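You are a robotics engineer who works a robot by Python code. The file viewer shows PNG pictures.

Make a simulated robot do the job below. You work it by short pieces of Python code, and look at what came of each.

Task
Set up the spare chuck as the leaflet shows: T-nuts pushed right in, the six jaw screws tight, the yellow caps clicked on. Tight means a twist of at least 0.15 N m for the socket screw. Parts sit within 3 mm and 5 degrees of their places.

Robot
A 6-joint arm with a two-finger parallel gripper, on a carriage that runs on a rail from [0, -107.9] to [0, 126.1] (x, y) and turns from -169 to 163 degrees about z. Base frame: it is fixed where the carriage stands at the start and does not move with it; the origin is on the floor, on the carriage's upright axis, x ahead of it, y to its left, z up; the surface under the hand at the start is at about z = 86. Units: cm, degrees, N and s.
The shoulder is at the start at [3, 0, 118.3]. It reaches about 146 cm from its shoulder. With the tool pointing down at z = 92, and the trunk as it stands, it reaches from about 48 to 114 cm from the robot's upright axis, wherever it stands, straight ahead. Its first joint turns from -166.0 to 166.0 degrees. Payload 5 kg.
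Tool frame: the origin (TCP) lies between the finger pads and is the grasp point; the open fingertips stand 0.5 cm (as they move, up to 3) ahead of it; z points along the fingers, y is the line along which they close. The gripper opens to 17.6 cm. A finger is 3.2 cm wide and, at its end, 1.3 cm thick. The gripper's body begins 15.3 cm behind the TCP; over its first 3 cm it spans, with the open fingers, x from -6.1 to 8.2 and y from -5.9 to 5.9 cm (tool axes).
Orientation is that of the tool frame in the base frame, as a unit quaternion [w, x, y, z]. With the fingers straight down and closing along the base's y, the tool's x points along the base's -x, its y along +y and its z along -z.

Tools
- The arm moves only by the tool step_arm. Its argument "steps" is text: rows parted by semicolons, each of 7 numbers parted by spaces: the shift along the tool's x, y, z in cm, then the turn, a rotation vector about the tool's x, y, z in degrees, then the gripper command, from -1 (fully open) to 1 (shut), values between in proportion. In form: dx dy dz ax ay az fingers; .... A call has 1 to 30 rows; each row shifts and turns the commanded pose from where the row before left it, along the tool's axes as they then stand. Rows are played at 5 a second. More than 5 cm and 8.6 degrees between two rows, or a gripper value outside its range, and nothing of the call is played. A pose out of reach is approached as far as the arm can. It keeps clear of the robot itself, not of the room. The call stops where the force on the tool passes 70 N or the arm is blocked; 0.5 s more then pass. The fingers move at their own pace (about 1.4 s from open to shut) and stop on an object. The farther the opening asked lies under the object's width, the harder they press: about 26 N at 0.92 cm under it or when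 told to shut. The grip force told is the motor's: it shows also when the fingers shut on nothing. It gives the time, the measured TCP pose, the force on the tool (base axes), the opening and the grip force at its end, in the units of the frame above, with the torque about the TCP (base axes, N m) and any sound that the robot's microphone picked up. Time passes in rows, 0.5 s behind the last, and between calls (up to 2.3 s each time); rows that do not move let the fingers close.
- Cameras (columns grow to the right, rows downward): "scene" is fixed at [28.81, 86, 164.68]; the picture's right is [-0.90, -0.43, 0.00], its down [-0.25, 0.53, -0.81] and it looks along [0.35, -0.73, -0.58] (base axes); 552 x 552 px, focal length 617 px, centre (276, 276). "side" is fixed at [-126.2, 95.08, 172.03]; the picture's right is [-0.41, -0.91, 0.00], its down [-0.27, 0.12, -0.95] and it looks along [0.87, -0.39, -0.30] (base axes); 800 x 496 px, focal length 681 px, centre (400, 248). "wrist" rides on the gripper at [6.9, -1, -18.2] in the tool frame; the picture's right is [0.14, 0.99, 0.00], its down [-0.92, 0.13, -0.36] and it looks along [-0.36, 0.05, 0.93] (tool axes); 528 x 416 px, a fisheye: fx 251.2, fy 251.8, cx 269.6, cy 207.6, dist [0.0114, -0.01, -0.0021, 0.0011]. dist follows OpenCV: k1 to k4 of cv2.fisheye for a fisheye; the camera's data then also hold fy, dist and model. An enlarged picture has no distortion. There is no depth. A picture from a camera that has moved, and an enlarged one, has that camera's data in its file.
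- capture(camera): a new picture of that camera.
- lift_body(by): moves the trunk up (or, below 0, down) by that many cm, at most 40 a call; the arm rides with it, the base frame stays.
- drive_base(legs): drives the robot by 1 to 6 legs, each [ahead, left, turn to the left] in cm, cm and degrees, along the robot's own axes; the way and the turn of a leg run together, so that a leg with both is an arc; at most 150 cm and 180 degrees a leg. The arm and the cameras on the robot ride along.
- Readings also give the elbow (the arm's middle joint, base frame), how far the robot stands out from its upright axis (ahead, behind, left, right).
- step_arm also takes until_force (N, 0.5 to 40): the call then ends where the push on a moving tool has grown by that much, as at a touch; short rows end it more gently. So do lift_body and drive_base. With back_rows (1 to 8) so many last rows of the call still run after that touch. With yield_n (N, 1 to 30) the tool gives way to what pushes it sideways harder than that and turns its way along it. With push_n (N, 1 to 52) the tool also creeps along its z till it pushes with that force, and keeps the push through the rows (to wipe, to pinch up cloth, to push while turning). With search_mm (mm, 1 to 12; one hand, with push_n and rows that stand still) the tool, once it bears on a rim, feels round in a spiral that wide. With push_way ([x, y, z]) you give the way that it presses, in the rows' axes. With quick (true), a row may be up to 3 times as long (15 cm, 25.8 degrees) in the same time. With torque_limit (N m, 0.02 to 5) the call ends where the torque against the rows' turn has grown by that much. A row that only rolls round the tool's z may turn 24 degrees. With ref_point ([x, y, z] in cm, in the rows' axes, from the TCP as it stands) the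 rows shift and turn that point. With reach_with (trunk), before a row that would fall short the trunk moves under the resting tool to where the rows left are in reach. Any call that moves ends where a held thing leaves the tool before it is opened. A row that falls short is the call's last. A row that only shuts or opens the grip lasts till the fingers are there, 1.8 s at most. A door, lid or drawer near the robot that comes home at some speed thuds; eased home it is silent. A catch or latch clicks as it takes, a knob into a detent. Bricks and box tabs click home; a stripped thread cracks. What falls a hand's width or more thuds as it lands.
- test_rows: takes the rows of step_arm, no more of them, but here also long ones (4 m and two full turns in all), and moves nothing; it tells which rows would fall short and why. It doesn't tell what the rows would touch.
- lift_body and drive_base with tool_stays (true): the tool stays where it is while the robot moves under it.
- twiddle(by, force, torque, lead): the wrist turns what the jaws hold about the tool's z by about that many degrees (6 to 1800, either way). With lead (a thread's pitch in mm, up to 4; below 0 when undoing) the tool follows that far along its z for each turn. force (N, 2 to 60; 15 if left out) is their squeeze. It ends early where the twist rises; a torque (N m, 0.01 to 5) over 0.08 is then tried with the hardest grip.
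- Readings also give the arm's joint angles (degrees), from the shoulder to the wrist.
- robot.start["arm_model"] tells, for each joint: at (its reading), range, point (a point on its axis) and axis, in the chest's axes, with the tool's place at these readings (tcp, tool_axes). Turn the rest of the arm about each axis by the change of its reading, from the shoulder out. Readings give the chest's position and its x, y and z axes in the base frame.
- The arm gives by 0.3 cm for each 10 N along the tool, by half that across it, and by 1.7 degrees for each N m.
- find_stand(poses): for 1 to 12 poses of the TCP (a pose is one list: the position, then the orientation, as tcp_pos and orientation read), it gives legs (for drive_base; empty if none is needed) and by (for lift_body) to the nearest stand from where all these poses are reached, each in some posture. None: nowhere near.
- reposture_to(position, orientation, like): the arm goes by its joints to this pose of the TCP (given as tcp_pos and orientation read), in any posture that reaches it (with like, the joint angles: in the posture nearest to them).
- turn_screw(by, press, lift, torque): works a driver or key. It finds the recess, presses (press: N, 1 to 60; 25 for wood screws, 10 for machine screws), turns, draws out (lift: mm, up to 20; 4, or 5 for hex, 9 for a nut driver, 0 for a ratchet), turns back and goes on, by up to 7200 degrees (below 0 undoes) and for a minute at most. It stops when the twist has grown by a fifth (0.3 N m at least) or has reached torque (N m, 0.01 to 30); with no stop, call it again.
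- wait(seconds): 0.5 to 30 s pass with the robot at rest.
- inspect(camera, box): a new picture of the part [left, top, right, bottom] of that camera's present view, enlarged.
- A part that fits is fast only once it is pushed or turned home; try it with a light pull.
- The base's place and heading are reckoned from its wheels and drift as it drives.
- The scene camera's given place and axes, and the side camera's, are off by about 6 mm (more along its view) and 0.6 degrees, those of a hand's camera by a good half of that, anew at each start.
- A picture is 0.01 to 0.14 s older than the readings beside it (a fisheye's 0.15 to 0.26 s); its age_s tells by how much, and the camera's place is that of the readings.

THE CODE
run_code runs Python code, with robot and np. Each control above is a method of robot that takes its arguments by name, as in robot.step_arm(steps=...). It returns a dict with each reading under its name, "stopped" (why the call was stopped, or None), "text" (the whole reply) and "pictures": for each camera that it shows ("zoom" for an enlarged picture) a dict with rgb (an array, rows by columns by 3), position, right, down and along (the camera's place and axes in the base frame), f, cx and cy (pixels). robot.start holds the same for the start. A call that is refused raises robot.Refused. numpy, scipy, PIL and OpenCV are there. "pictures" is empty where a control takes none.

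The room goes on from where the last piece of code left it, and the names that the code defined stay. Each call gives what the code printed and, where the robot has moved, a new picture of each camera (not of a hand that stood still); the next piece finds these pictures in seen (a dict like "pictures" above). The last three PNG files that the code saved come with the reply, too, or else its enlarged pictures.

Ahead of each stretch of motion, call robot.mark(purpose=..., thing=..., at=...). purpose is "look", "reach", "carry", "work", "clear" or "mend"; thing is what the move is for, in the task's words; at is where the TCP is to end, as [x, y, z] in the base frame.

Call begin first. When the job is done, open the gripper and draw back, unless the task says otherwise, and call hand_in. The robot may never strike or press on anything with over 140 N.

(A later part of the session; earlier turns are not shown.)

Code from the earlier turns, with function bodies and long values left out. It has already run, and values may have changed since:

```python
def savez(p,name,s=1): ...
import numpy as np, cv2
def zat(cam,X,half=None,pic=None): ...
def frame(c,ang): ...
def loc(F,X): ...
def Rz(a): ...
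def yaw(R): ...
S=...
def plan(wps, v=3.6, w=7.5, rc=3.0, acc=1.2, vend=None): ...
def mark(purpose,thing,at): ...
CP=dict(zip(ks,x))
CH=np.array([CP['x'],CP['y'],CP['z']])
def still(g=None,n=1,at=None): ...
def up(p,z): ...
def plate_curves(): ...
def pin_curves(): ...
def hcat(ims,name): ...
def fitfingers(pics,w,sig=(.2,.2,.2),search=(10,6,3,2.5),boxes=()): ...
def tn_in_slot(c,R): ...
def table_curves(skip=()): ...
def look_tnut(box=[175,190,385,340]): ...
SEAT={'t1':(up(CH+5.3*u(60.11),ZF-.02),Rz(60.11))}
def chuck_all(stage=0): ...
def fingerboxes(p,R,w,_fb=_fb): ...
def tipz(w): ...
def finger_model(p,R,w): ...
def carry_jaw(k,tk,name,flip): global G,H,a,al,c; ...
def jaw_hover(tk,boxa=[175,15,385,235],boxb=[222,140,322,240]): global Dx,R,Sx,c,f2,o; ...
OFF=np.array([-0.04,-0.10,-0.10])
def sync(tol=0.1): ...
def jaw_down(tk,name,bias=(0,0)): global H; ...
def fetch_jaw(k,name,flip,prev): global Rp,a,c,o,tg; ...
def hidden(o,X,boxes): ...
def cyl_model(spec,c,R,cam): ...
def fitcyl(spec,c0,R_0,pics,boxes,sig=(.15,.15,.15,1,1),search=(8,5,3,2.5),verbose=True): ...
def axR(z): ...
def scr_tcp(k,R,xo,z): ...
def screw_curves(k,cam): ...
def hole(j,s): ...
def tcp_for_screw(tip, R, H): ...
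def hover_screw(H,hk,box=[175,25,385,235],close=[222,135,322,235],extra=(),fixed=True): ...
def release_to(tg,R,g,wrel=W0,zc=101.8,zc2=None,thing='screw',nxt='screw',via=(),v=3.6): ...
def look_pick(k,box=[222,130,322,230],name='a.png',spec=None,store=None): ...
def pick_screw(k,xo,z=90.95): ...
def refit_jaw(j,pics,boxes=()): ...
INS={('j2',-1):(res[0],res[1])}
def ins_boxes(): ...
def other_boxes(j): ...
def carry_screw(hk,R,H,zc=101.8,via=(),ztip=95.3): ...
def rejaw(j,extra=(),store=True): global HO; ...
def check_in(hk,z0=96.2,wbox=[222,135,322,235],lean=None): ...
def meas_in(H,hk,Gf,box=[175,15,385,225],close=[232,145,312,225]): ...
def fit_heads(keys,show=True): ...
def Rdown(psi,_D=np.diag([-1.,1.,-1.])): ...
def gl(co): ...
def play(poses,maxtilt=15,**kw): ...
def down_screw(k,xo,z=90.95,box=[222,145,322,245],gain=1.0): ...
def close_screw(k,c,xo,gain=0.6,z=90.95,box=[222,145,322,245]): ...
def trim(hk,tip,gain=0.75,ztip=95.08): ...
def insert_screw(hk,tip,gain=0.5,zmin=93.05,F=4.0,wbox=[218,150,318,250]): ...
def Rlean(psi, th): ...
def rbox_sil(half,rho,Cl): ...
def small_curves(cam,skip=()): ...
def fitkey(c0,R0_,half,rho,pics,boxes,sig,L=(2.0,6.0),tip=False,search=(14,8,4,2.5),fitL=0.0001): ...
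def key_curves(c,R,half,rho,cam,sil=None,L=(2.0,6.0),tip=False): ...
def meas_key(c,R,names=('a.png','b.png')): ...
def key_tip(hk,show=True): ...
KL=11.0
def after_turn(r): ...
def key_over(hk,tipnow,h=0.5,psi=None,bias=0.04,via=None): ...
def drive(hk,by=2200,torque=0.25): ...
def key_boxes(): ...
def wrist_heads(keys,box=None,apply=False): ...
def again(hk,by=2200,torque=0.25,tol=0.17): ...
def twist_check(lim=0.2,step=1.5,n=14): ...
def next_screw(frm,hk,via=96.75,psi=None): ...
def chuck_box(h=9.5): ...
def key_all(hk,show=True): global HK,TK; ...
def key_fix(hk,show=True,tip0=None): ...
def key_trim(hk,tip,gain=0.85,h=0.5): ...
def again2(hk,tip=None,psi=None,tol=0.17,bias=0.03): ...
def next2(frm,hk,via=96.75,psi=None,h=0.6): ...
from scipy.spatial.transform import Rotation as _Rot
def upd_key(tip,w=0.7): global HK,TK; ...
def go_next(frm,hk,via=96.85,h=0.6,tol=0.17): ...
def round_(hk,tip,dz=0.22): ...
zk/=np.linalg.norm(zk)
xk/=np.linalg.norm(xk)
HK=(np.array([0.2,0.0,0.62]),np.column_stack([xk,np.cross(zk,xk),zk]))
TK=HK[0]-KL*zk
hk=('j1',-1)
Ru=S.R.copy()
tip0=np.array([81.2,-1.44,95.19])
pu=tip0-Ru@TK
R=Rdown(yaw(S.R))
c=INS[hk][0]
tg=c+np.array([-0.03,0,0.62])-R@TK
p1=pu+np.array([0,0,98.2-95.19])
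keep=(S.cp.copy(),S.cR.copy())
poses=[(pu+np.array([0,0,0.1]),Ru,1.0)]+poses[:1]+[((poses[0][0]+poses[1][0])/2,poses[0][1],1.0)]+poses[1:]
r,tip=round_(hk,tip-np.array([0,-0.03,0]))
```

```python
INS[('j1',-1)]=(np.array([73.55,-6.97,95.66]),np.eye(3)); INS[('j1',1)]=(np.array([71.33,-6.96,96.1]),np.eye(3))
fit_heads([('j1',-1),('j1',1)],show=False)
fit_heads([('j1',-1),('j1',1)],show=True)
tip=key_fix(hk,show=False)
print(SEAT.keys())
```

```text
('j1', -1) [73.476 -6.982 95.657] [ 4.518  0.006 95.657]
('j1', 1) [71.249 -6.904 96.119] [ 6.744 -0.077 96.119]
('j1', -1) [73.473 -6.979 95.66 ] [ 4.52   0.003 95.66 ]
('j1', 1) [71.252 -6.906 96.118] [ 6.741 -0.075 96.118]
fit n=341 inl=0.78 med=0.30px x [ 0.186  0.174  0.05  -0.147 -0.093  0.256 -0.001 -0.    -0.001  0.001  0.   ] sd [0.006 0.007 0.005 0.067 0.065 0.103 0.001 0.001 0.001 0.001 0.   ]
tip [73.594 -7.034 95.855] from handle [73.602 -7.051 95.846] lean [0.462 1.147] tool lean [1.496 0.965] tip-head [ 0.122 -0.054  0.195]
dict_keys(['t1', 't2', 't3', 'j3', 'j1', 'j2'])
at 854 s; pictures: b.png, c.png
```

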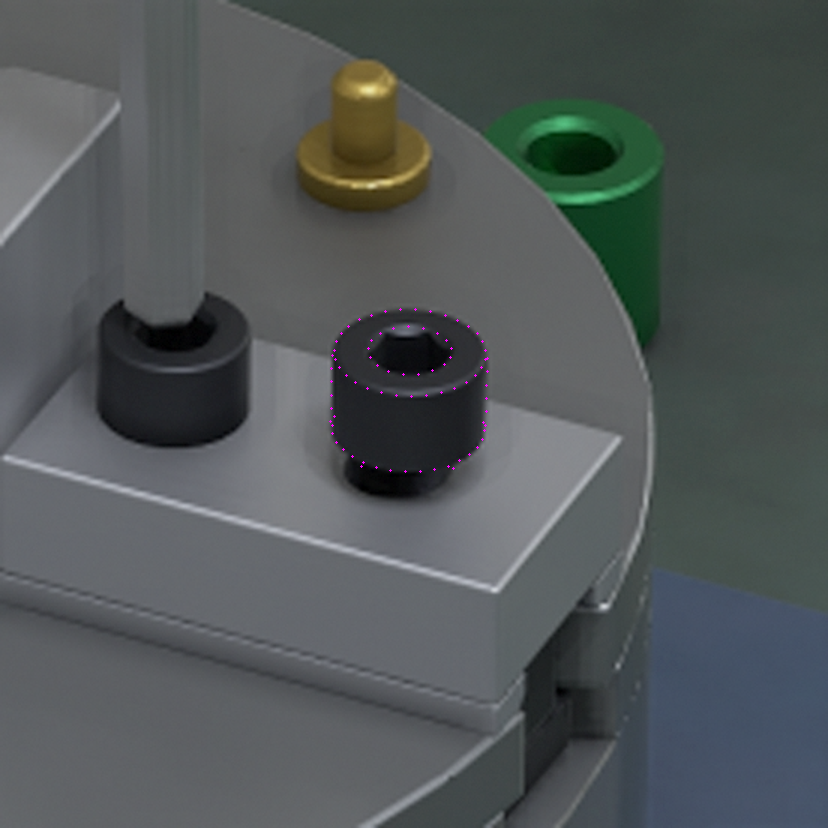

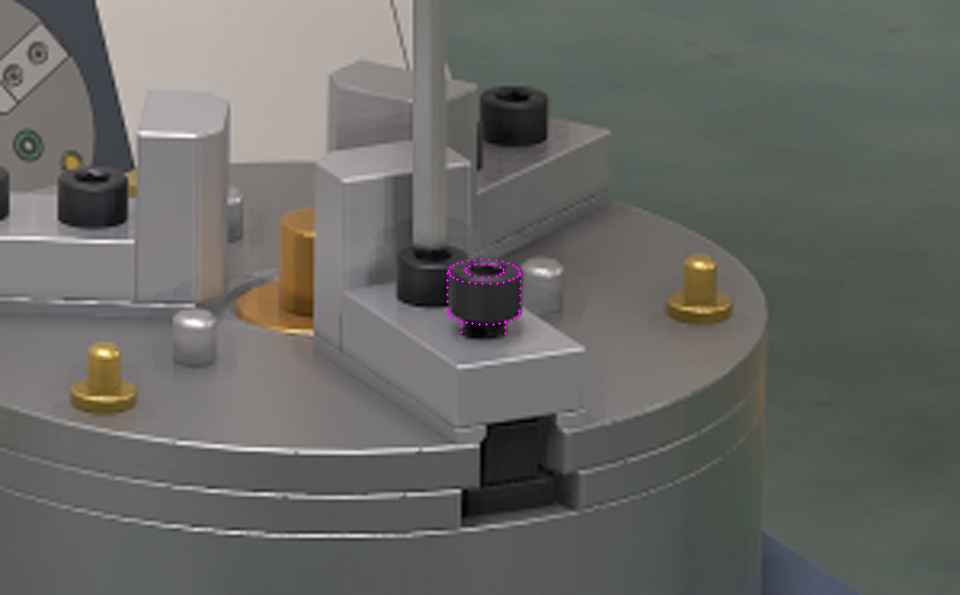

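```python
zk=np.array([-np.radians(0.73),-np.radians(0.1),-1.0]); zk/=np.linalg.norm(zk)
xk=np.array([1.0,0,0]); xk-=zk*(xk@zk); xk/=np.linalg.norm(xk)
HK=(np.array([0.25,0.02,0.67]),np.column_stack([xk,np.cross(zk,xk),zk])); TK=HK[0]-KL*zk
print(TK)
def keyR(psi):
    """tool orientation with the key upright"""
    return Rdown(psi)@np.diag([1.,-1,-1])@HK[1].T
def keypose(t,psi):
    R=keyR(psi); return (np.asarray(t)-R@TK,R,1.0)
for j in ('j1','j2','j3'):
    o=rejaw(j,extra=fingerboxes(S.cp,S.cR,S.last['width'])+key_boxes(),store=False)
    a_=CP['a']+{'j2':60,'j1':180,'j3':-60}[j]
    print(j,loc(frame(up(CH,0),a_),o[0]),'was',loc(frame(up(CH,0),a_),SEAT[j][0]))
psi0=yaw(S.R); print(psi0)
S.cp=tip-S.cR@TK
t1=INS[hk][0]+np.array([0,0,0.5])
n=23; poses=[]
for i in range(1,n+1):
    f=i/n; t=tip+(t1-tip)*min(1,i/3)
    Rt=keyR(psi0+182*f)
    if i<4:
        Ra=Rz(182*f)@S.cR if Rz(10).shape==(3,3) else None
        Rt=Ra@_Rot.from_rotvec((i/4)*_Rot.from_matrix(Ra.T@Rt).as_rotvec()).as_matrix()
    poses.append((t-Rt@TK,Rt,1.0))
print([round(yaw(q[1]),1) for q in poses]); print([tuple(q[0].round(2).tolist()) for q in poses[::4]])
print(max(np.degrees(np.linalg.norm(_Rot.from_matrix(a[1].T@b[1]).as_rotvec())) for a,b in zip([(0,S.cR)]+poses,poses)))
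```

```text
[ 0.39   0.039 11.669]
fit n=198 inl=0.64 med=0.55px x [-0.172 -0.014  0.     0.001 -0.001  0.187] sd [0.003 0.003 0.    0.01  0.01  0.09 ]
part at [72.58  -6.975 93.42 ] axis -179.72 lean [-0.001 -0.001]
j1 moved [-0.172 -0.014  0.   ]
j1 [ 5.413 -0.004 93.42 ] was [ 5.241 -0.017 93.42 ]
fit n=199 inl=0.61 med=0.56px x [0.008 0.004 0.    0.    0.001 0.638] sd [0.003 0.003 0.    0.01  0.01  0.105]
part at [80.675 -2.361 93.4  ] axis 60.55 lean [ 0.002 -0.002]
j2 moved [0.008 0.004 0.   ]
j2 [ 5.33 -0.03 93.4 ] was [ 5.323 -0.025 93.4  ]
fit n=149 inl=0.56 med=0.65px x [-0.042 -0.026  0.     0.001  0.    -0.66 ] sd [0.004 0.006 0.    0.01  0.01  0.066]
part at [ 80.636 -11.591  93.41 ] axis -59.91 lean [ 0.    -0.001]
j3 moved [-0.042 -0.026  0.   ]
j3 [ 5.325 -0.033 93.41 ] was [ 5.324  0.017 93.41 ]
-144.21938979390663
[np.float64(-136.3), np.float64(-128.4), np.float64(-120.5), np.float64(-112.6), np.float64(-104.7), np.float64(-96.7), np.float64(-88.8), np.float64(-80.9), np.float64(-73.0), np.float64(-65.1), np.float64(-57.2), np.float64(-49.3), np.float64(-41.4), np.float64(-33.4), np.float64(-25.5), np.float64(-17.6), np.float64(-9.7), np.float64(-1.8), np.float64(6.1), np.float64(14.0), np.float64(22.0), np.float64(29.9), np.float64(37.8)]
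[(73.48, -7.06, 107.63), (73.39, -7.21, 107.83), (73.53, -7.22, 107.83), (73.64, -7.15, 107.83), (73.71, -7.04, 107.83), (73.7, -6.91, 107.83)]
7.916613625775714
at 854 s; pictures: 785_zoom.png, 786_zoom.png, 787_zoom.png
```

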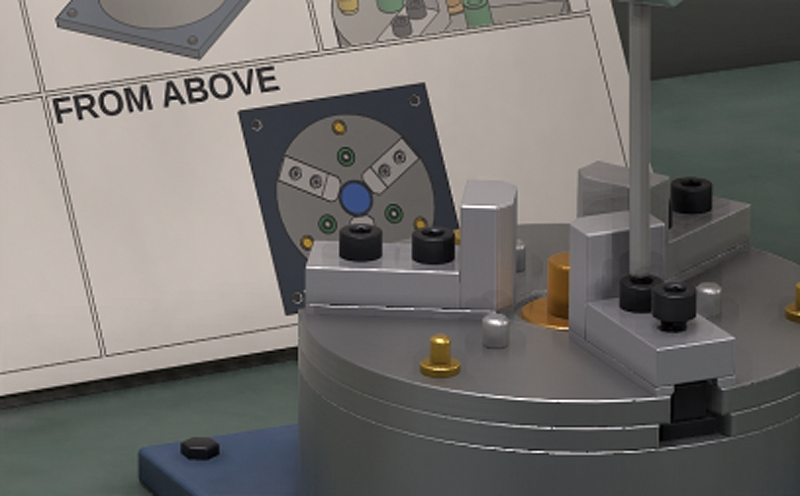

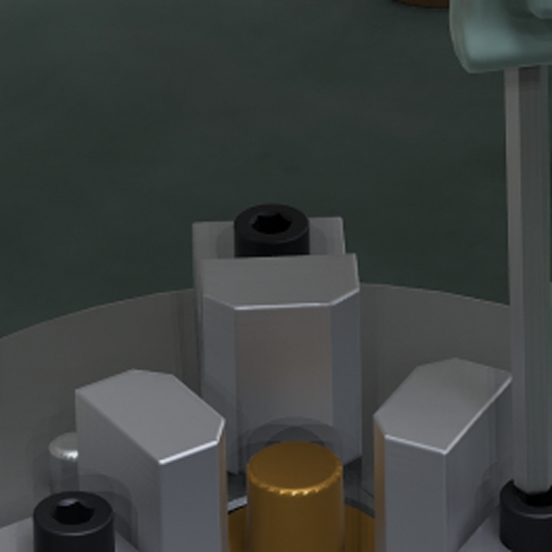

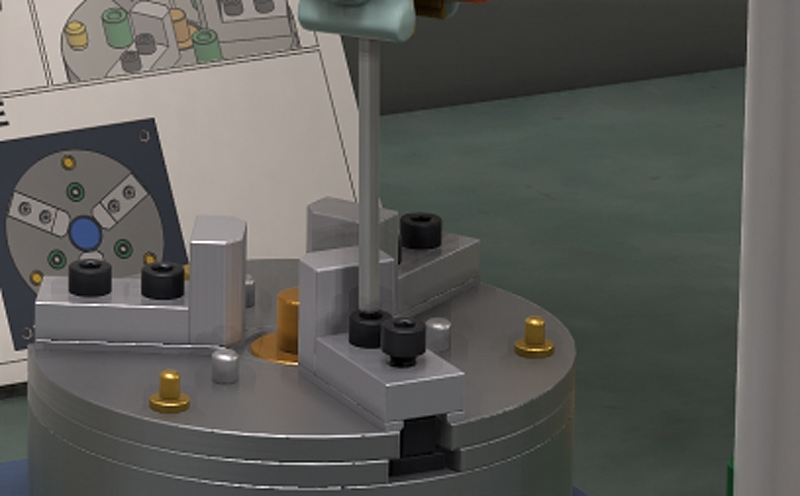

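```python
mark('mend','jaw screw',poses[-1][0])
r=play(poses+still(n=2,at=poses[-1]))
tip=key_fix(hk)
```

```text
t=859.2 p [ 73.42  -6.57 107.92] yaw 38.17 tilt 0.47 F [-0.5, 0.1, -0.8] M [0.0, 0.03, 0.02] w 1.76 gf 25.6 q7 -43.6 | stop: None | mean force: [0.52, 0.14, -0.72] joints allow a turn about the tool's z of: [210.0, -130.0]
fit n=301 inl=0.74 med=0.31px x [-0.332  0.139  0.125  1.644  1.27   1.317 -0.    -0.     0.     0.    -0.   ] sd [0.007 0.011 0.006 0.099 0.071 0.122 0.001 0.001 0.001 0.001 0.   ]
tip [72.904 -6.58  96.264] from handle [72.893 -6.528 96.292] lean [ 1.289 -1.629] tool lean [-0.471 -0.042] tip-head [-0.569  0.399  0.604]
at 859 s; pictures: scene, wrist, side, b.png, c.png
```

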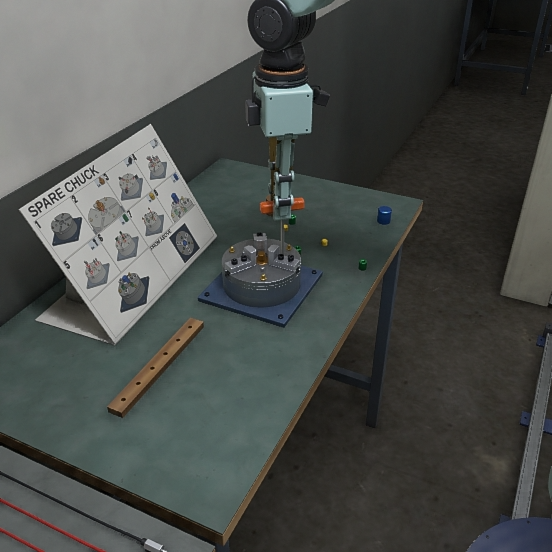

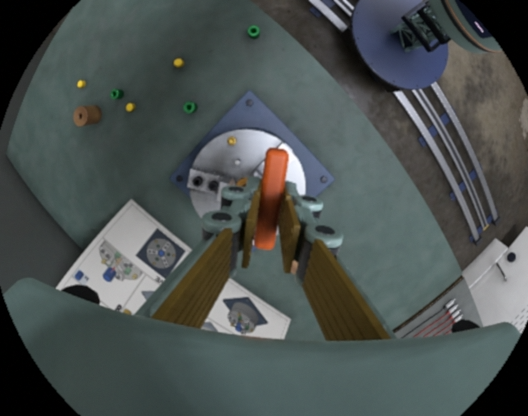

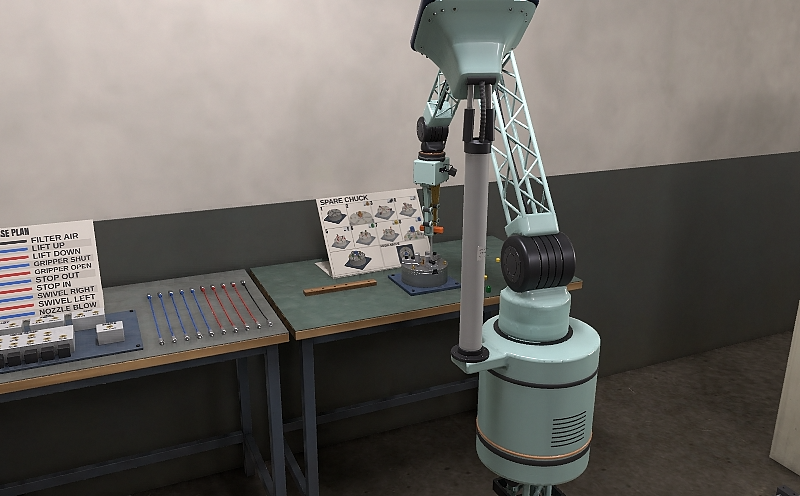

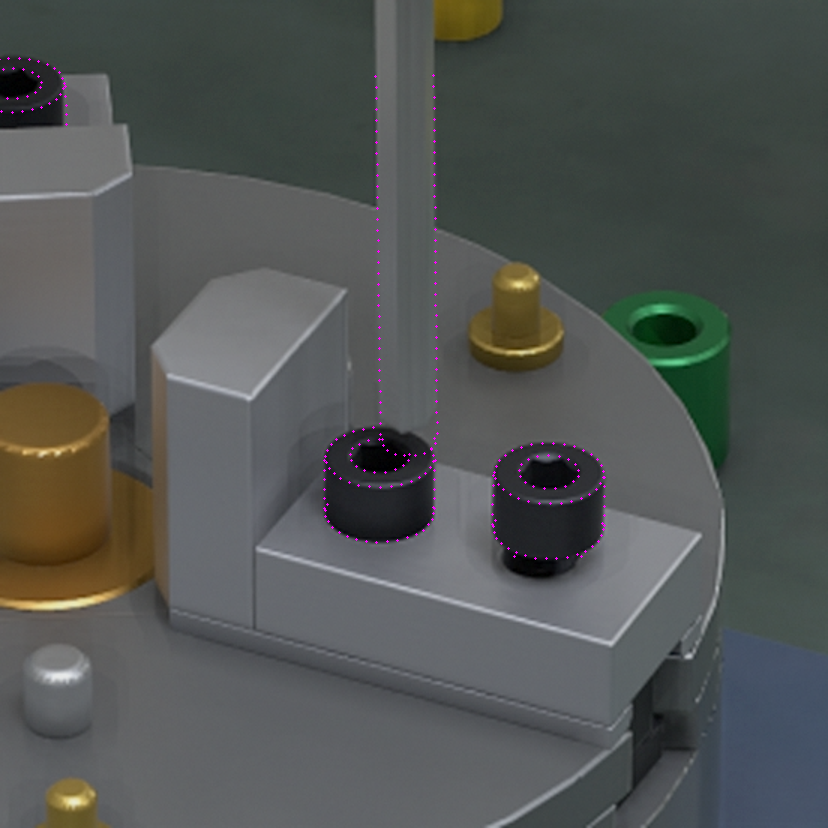

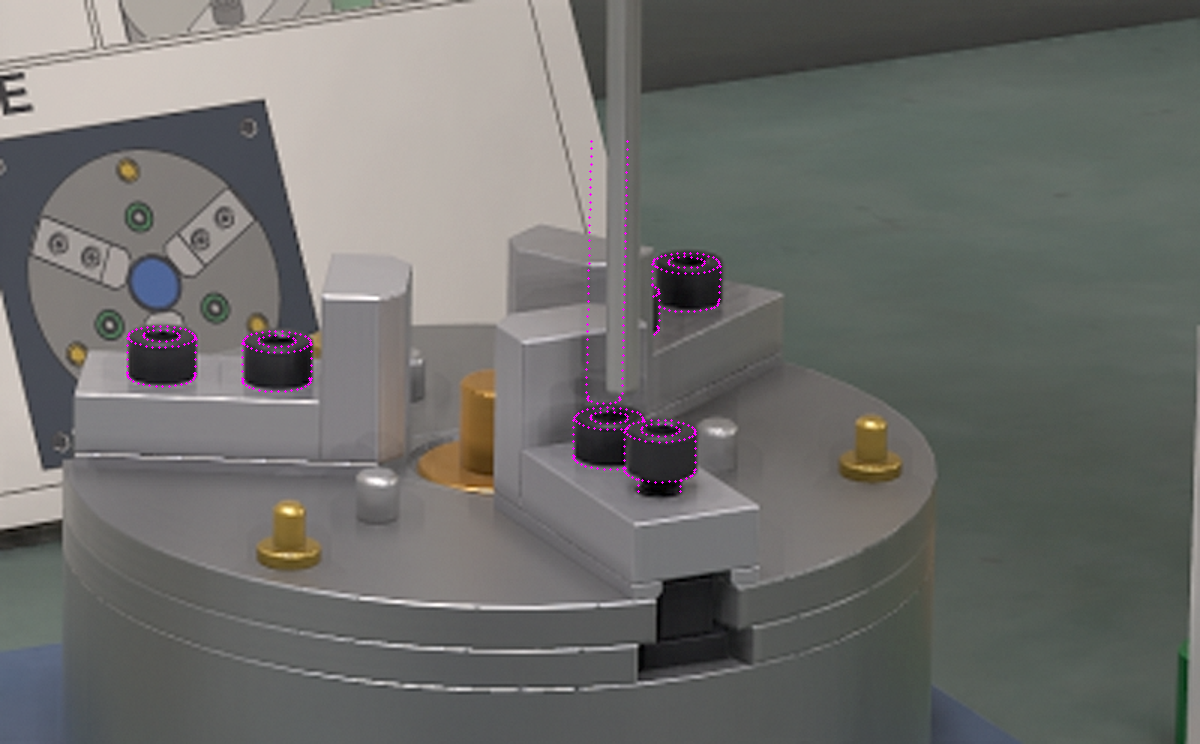

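```python
tip=key_fix(hk,tip0=np.array([73.12,-7.02,96.25]))
print('tip in hand',S.R.T@(tip-(S.p+OFF)),'lean in hand',np.degrees((S.R.T@S.keylean)[:2]))
```

```text
fit n=350 inl=0.82 med=0.28px x [ 0.068  0.071 -0.021 -0.915  0.044  0.117 -0.001 -0.    -0.001  0.001 -0.   ] sd [0.007 0.007 0.005 0.067 0.065 0.107 0.001 0.001 0.001 0.001 0.   ]
tip [73.173 -7.108 96.214] from handle [73.179 -7.125 96.231] lean [0.043 0.915] tool lean [-0.471 -0.042] tip-head [-0.3   -0.129  0.554]
tip in hand [ 0.514 -0.164 11.604] lean in hand [-0.995  0.435]
at 859 s; pictures: b.png, c.png
```

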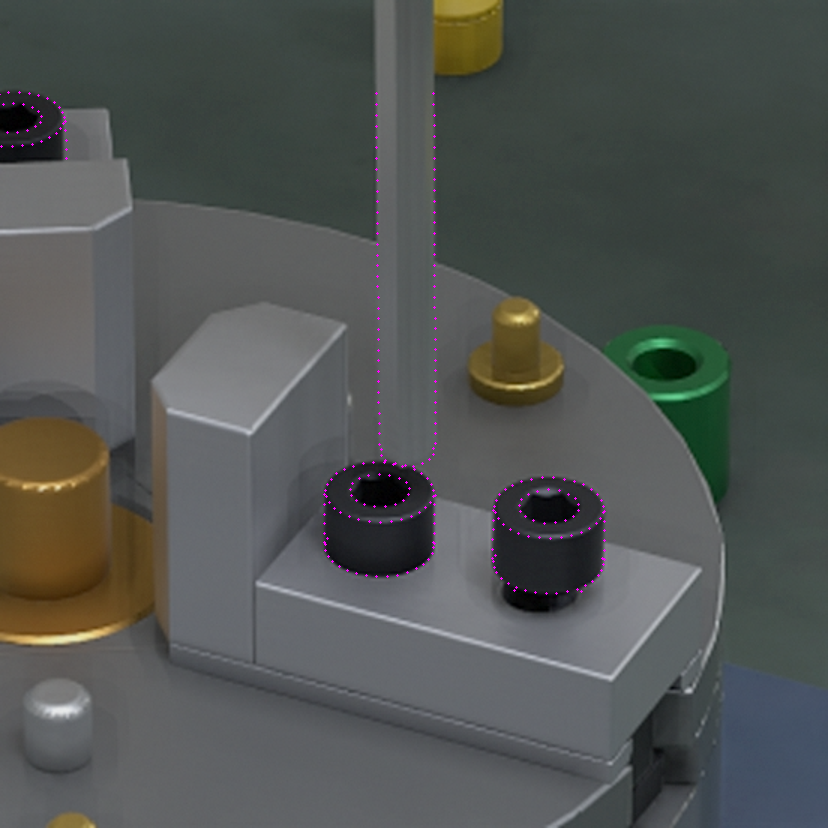

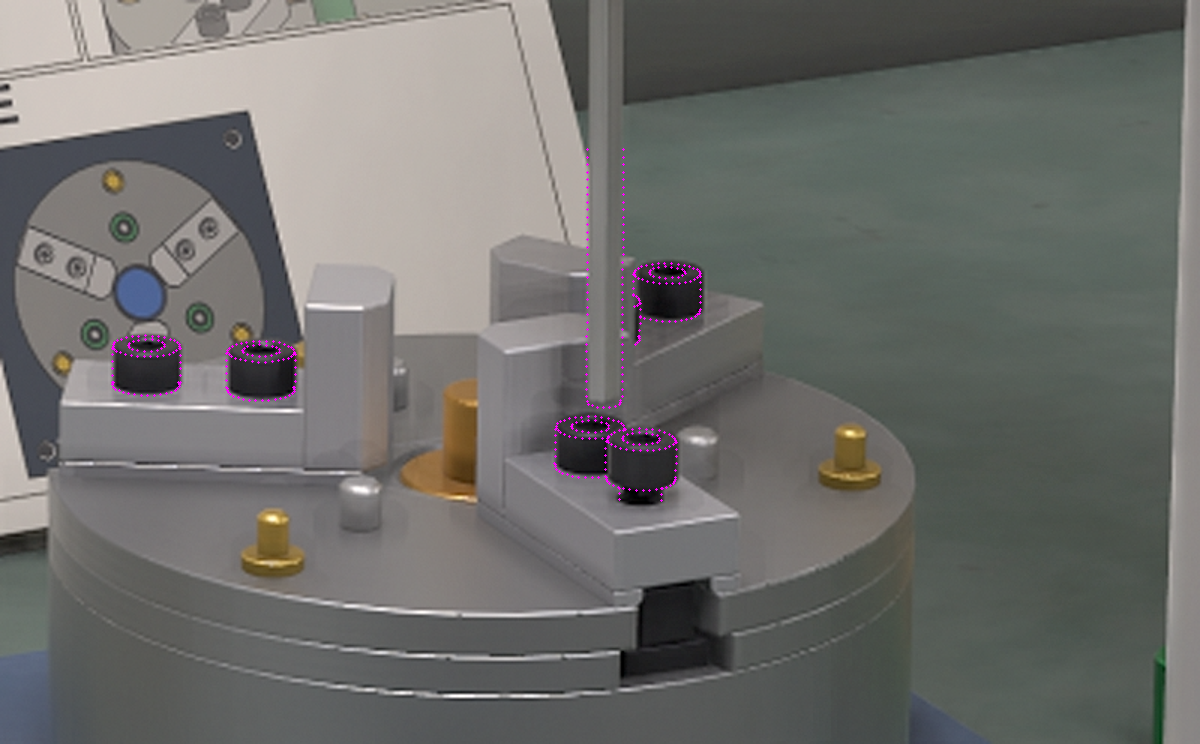

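```python
zk=np.array([-np.radians(0.87),-np.radians(0.05),-1.0]); zk/=np.linalg.norm(zk)
xk=np.array([1.0,0,0]); xk-=zk*(xk@zk); xk/=np.linalg.norm(xk)
HK=(np.array([0.38,-0.04,0.62]),np.column_stack([xk,np.cross(zk,xk),zk])); TK=HK[0]-KL*zk
S.cp=tip-S.cR@TK
d=INS[hk][0]+np.array([0,0,0.28])-tip; d[:2]*=0.9
t1=tip+d; q=(S.cp+d,S.cR,1.0); mark('mend','jaw screw',q[0])
r=play([q]*3)
tip=key_fix(hk,tip0=t1)
```

```text
t=859.9 p [ 73.77  -6.71 107.69] yaw 38.07 tilt 0.51 F [0.9, -0.7, -1.5] M [-0.03, 0.02, 0.01] w 1.76 gf 25.6 q7 -43.4 | stop: None | mean force: [-0.15, 0.09, -0.6] joints allow a turn about the tool's z of: [210.0, -130.0]
fit n=341 inl=0.78 med=0.44px x [ 0.015  0.169  0.014 -1.068 -0.256  0.346 -0.001 -0.    -0.001  0.001  0.   ] sd [0.007 0.008 0.005 0.075 0.07  0.103 0.001 0.001 0.001 0.001 0.   ]
tip [73.476 -6.98  95.935] from handle [73.507 -7.028 95.956] lean [-0.18   1.192] tool lean [-0.508  0.067] tip-head [ 0.003 -0.001  0.275]
at 860 s; pictures: scene, wrist, side, b.png, c.png
```

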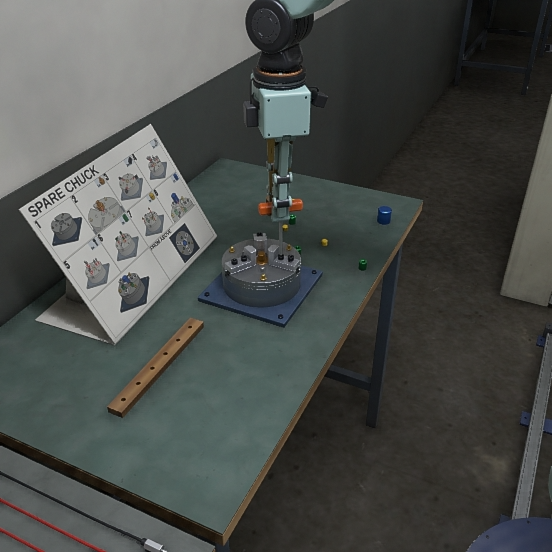

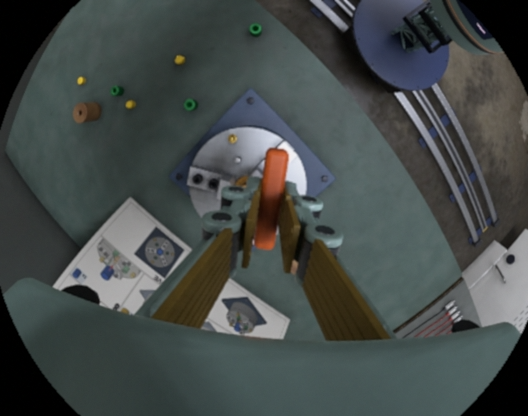

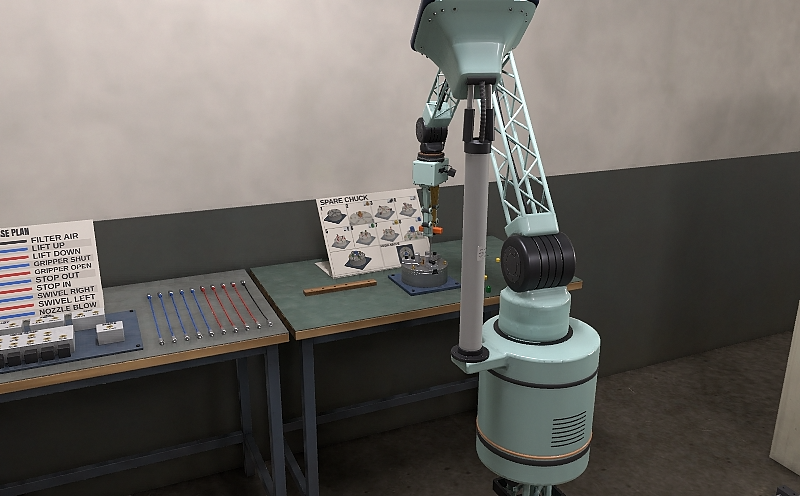

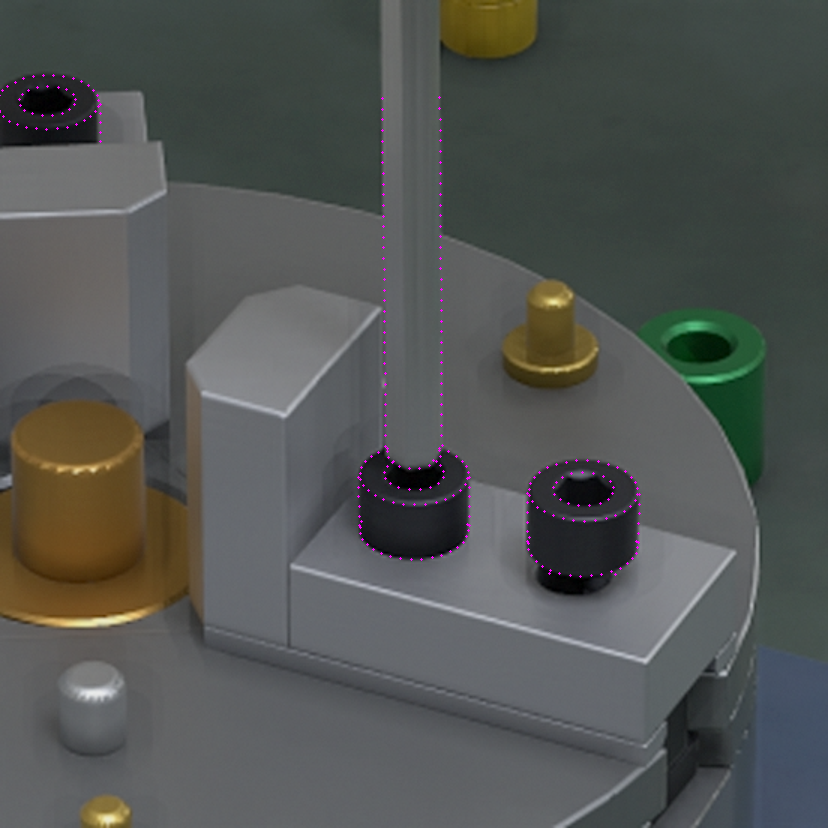

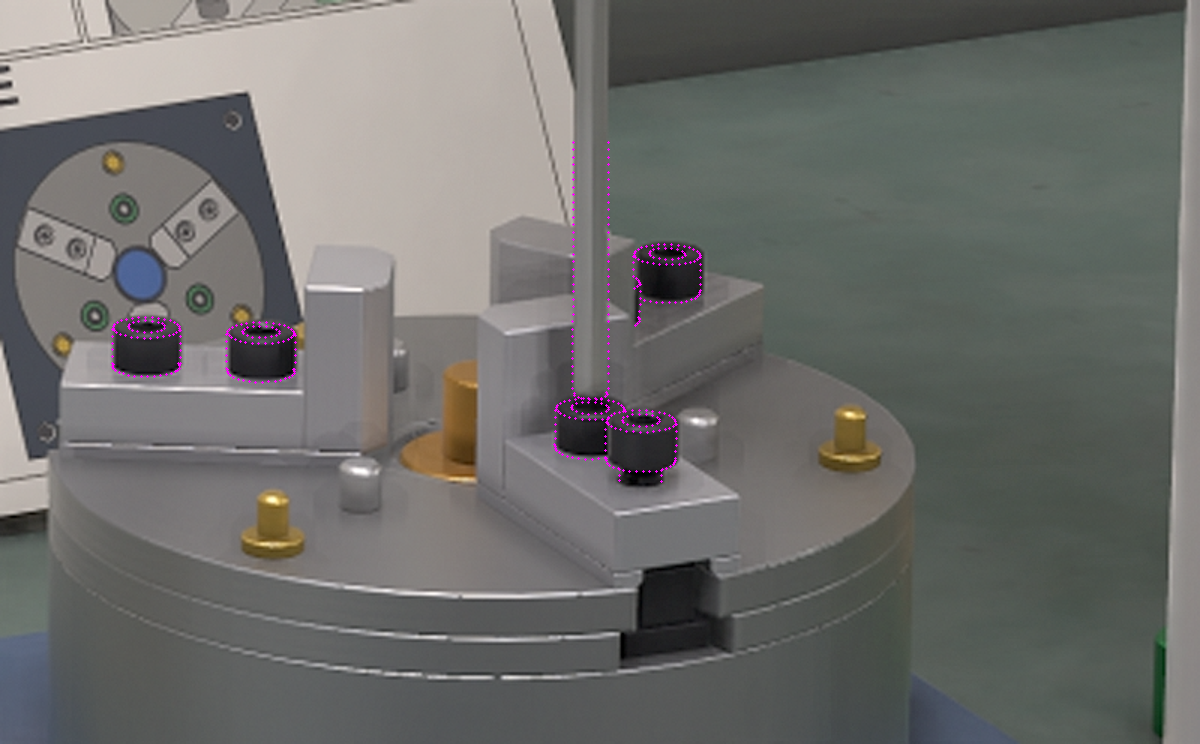

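```python
S.cp=tip-S.cR@TK; z0=S.p[2]; p0=S.cp.copy()
poses=[(p0-np.array([0,0,dz]),S.cR,1.0) for z_,dz in enumerate(np.linspace(0,0.74,6)[1:])]
mark('mend','jaw screw',poses[-1][0])
r=play(poses+poses[-1:],until_force=4)
print('went down',z0-S.p[2], 'tip z',tip[2]-(z0-S.p[2]))
savez(zat('scene',up(INS[hk][0][:2],96),half=14),'b.png',1.5)
```

```text
t=861.7 p [ 73.72  -6.6  106.87] yaw 38.07 tilt 0.51 F [0.8, 0.9, 0.8] M [0.03, -0.03, -0.04] w 1.76 gf 25.6 q7 -43.6 | stop: stopped in row 6: the force on the tool changed by as much as was asked; the commanded pose now lies on the row's line, as far along as the tool got | joints allow a turn about the tool's z of: [210.0, -130.0] stopped in row 6: the force on the tool changed by as much as was asked; the commanded pose now lies on the row's line, as far along as the tool got
  now at [ 73.76   -6.696 106.82 ]
went down 0.8199999999999932 tip z 95.11489441958538
at 862 s; pictures: scene, wrist, side, b.png
```

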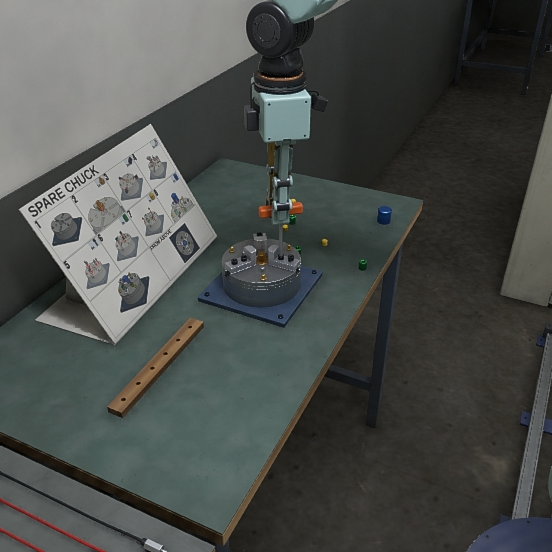

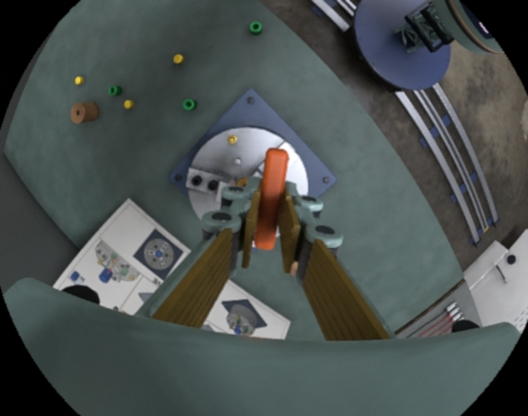

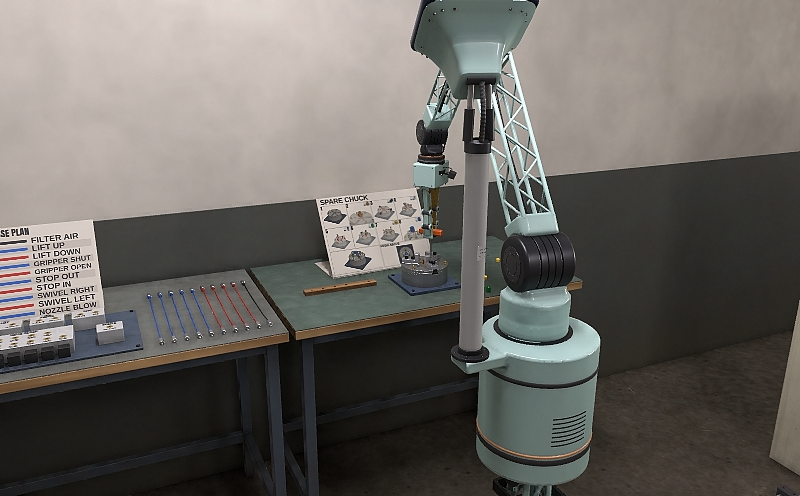

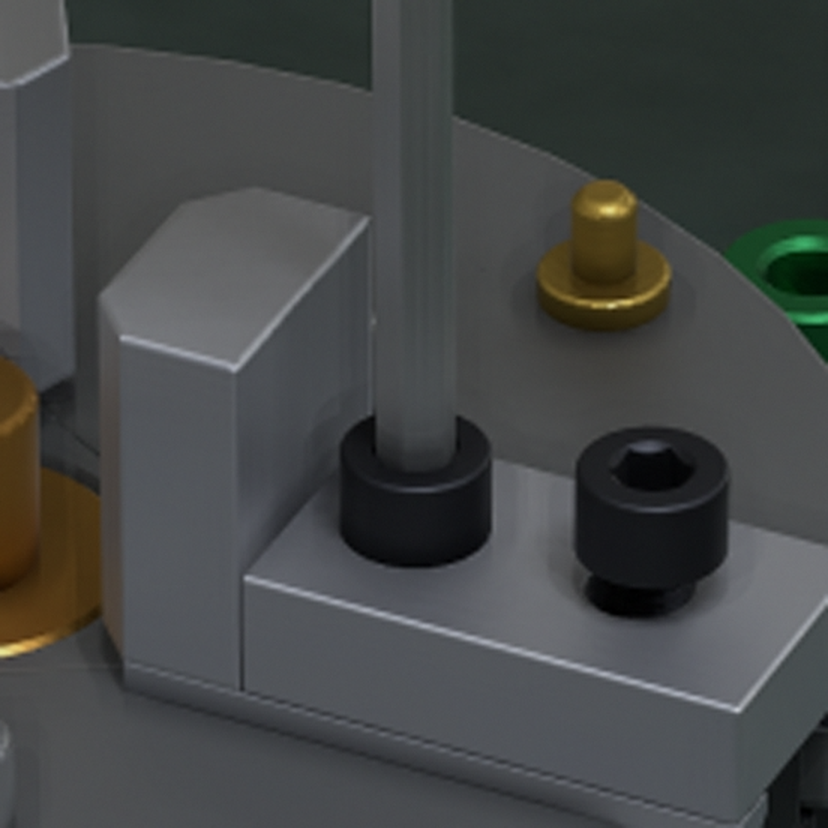

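```python
p0=S.cp.copy(); x0=S.p.copy()
poses=[(p0+np.array([0.5*f,0,0.06]),S.cR,1.0) for f in (0.25,0.5,0.75,1.0)]
mark('mend','T-nut',poses[-1][0])
r=play(poses+poses[-1:]*3)
print(S.p-x0)
dx=0.28
INS[('j1',-1)]=(np.array([73.473+dx,-6.97,95.66]),np.eye(3)); INS[('j1',1)]=(np.array([71.25+dx,-6.93,96.11]),np.eye(3))
fit_heads([('j1',-1),('j1',1)],show=True)
o=rejaw('j1',extra=fingerboxes(S.cp,S.cR,S.last['width'])+key_boxes(),store=False); print(loc(frame(up(CH,0),CP['a']+180),o[0]))
```

```text
t=863.1 p [ 74.24  -6.61 107.08] yaw 38.07 tilt 0.00 F [-3.0, -0.4, 0.9] M [0.02, 0.33, -0.03] w 1.76 gf 25.4 q7 -43.4 | stop: None | mean force: [-2.63, 0.09, 0.29] joints allow a turn about the tool's z of: [210.0, -130.0]
[ 0.52 -0.01  0.21]
('j1', -1) [73.774 -6.93  95.703] [ 4.219 -0.046 95.703]
('j1', 1) [71.602 -6.984 96.14 ] [ 6.391  0.004 96.14 ]
fit n=224 inl=0.60 med=0.49px x [-0.164  0.004  0.     0.002 -0.005  0.007] sd [0.002 0.003 0.    0.01  0.01  0.078]
part at [72.588 -6.957 93.42 ] axis -179.90 lean [-0.005 -0.002]
j1 moved [-0.164  0.004  0.   ]
[ 5.405 -0.022 93.42 ]
at 863 s; pictures: scene, wrist, side, b.png, c.png
```

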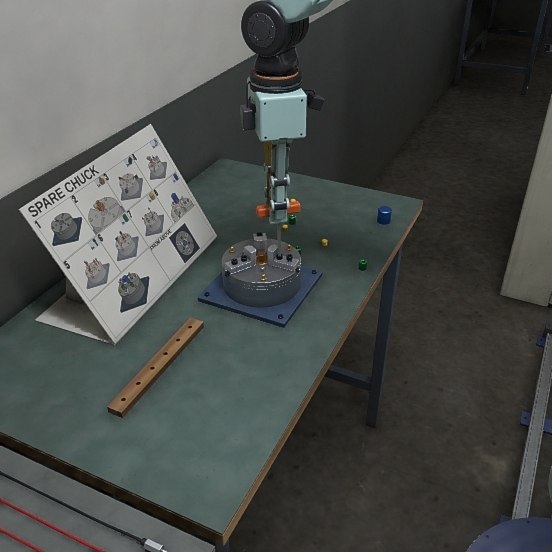

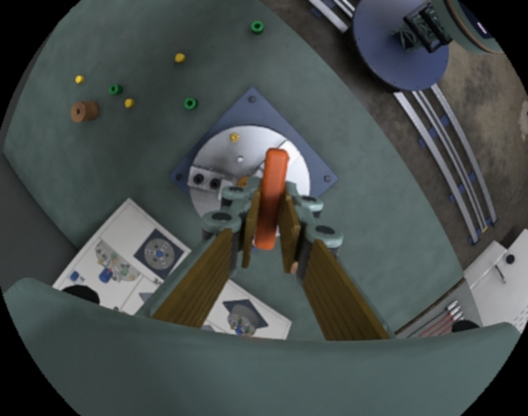

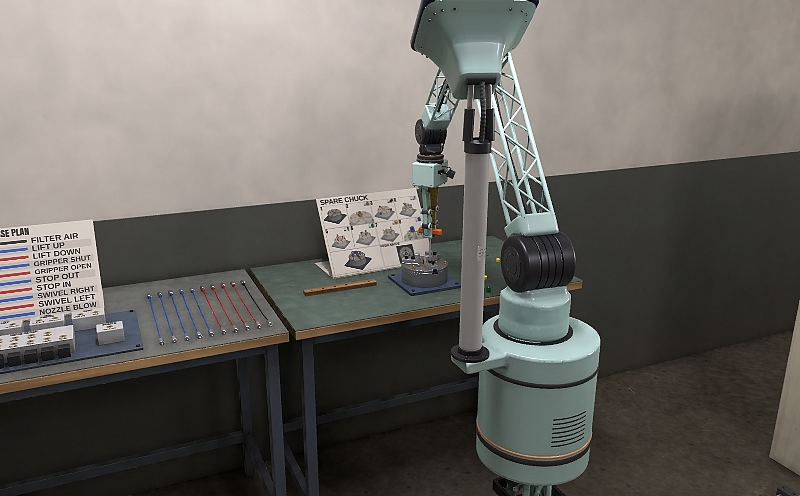

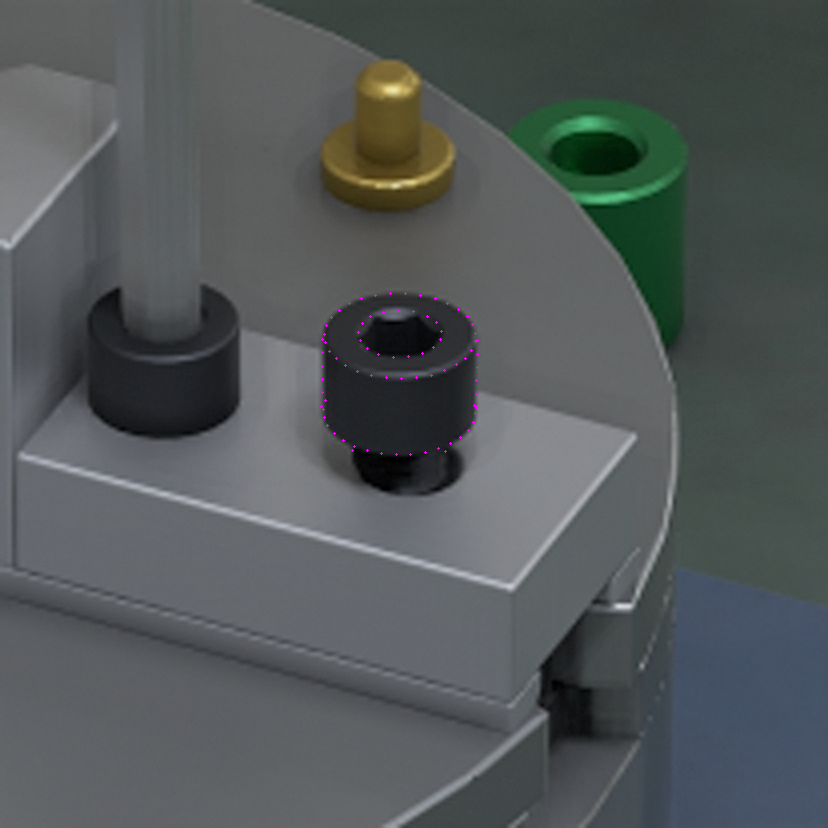

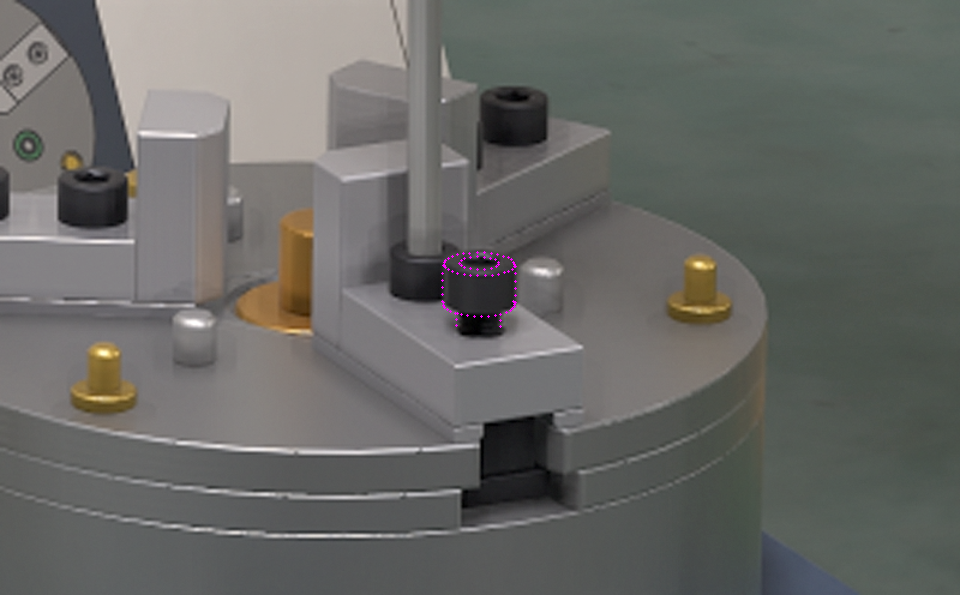

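```python
def hand_turn(deg=90,step=3.0,lim=0.2,dz=0.0,dxy=(0,0),axis_tip=None):
    t0=S.cp+S.cR@TK if axis_tip is None else np.array(axis_tip); psi0=yaw(S.cR); n=int(round(deg/step)); poses=[]
    tc=S.cp+S.cR@TK; t1=t0+np.array([dxy[0],dxy[1],dz])
    for i in range(1,n+1):
        Ra=Rz(-step*i)@S.cR; Rt=keyR(psi0-step*i); f=min(1,i/4)
        Rt=Ra@_Rot.from_rotvec(f*_Rot.from_matrix(Ra.T@Rt).as_rotvec()).as_matrix()
        t=tc+f*(t1-tc); poses.append((t-Rt@TK,Rt,1.0))
    mark('work','jaw screw',poses[-1][0]); q0=S.last['joint angles'][-1]
    r=play(poses,torque_limit=lim); print('turned',r['joint angles'][-1]-q0,'cmd tip',S.cp+S.cR@TK); return r
print(S.cp+S.cR@TK)
r=hand_turn(dz=-0.1)
fit_heads([('j1',-1),('j1',1)],show=True)
```

```text
[73.976 -6.98  95.255]
t=869.8 p [ 74.19  -7.23 107.08] yaw -51.70 tilt 1.18 F [-1.8, 0.5, 2.0] M [0.18, 0.31, 0.03] w 1.76 gf 25.7 q7 47.8 | stop: None | joints allow a turn about the tool's z of: [120.0, -220.0]
turned 91.19999999999999 cmd tip [73.976 -6.98  95.155]
('j1', -1) [73.759 -6.92  95.693] [ 4.234 -0.056 95.693]
('j1', 1) [71.583 -6.921 96.146] [ 6.41  -0.059 96.146]
at 870 s; pictures: scene, wrist, side, b.png, c.png
```

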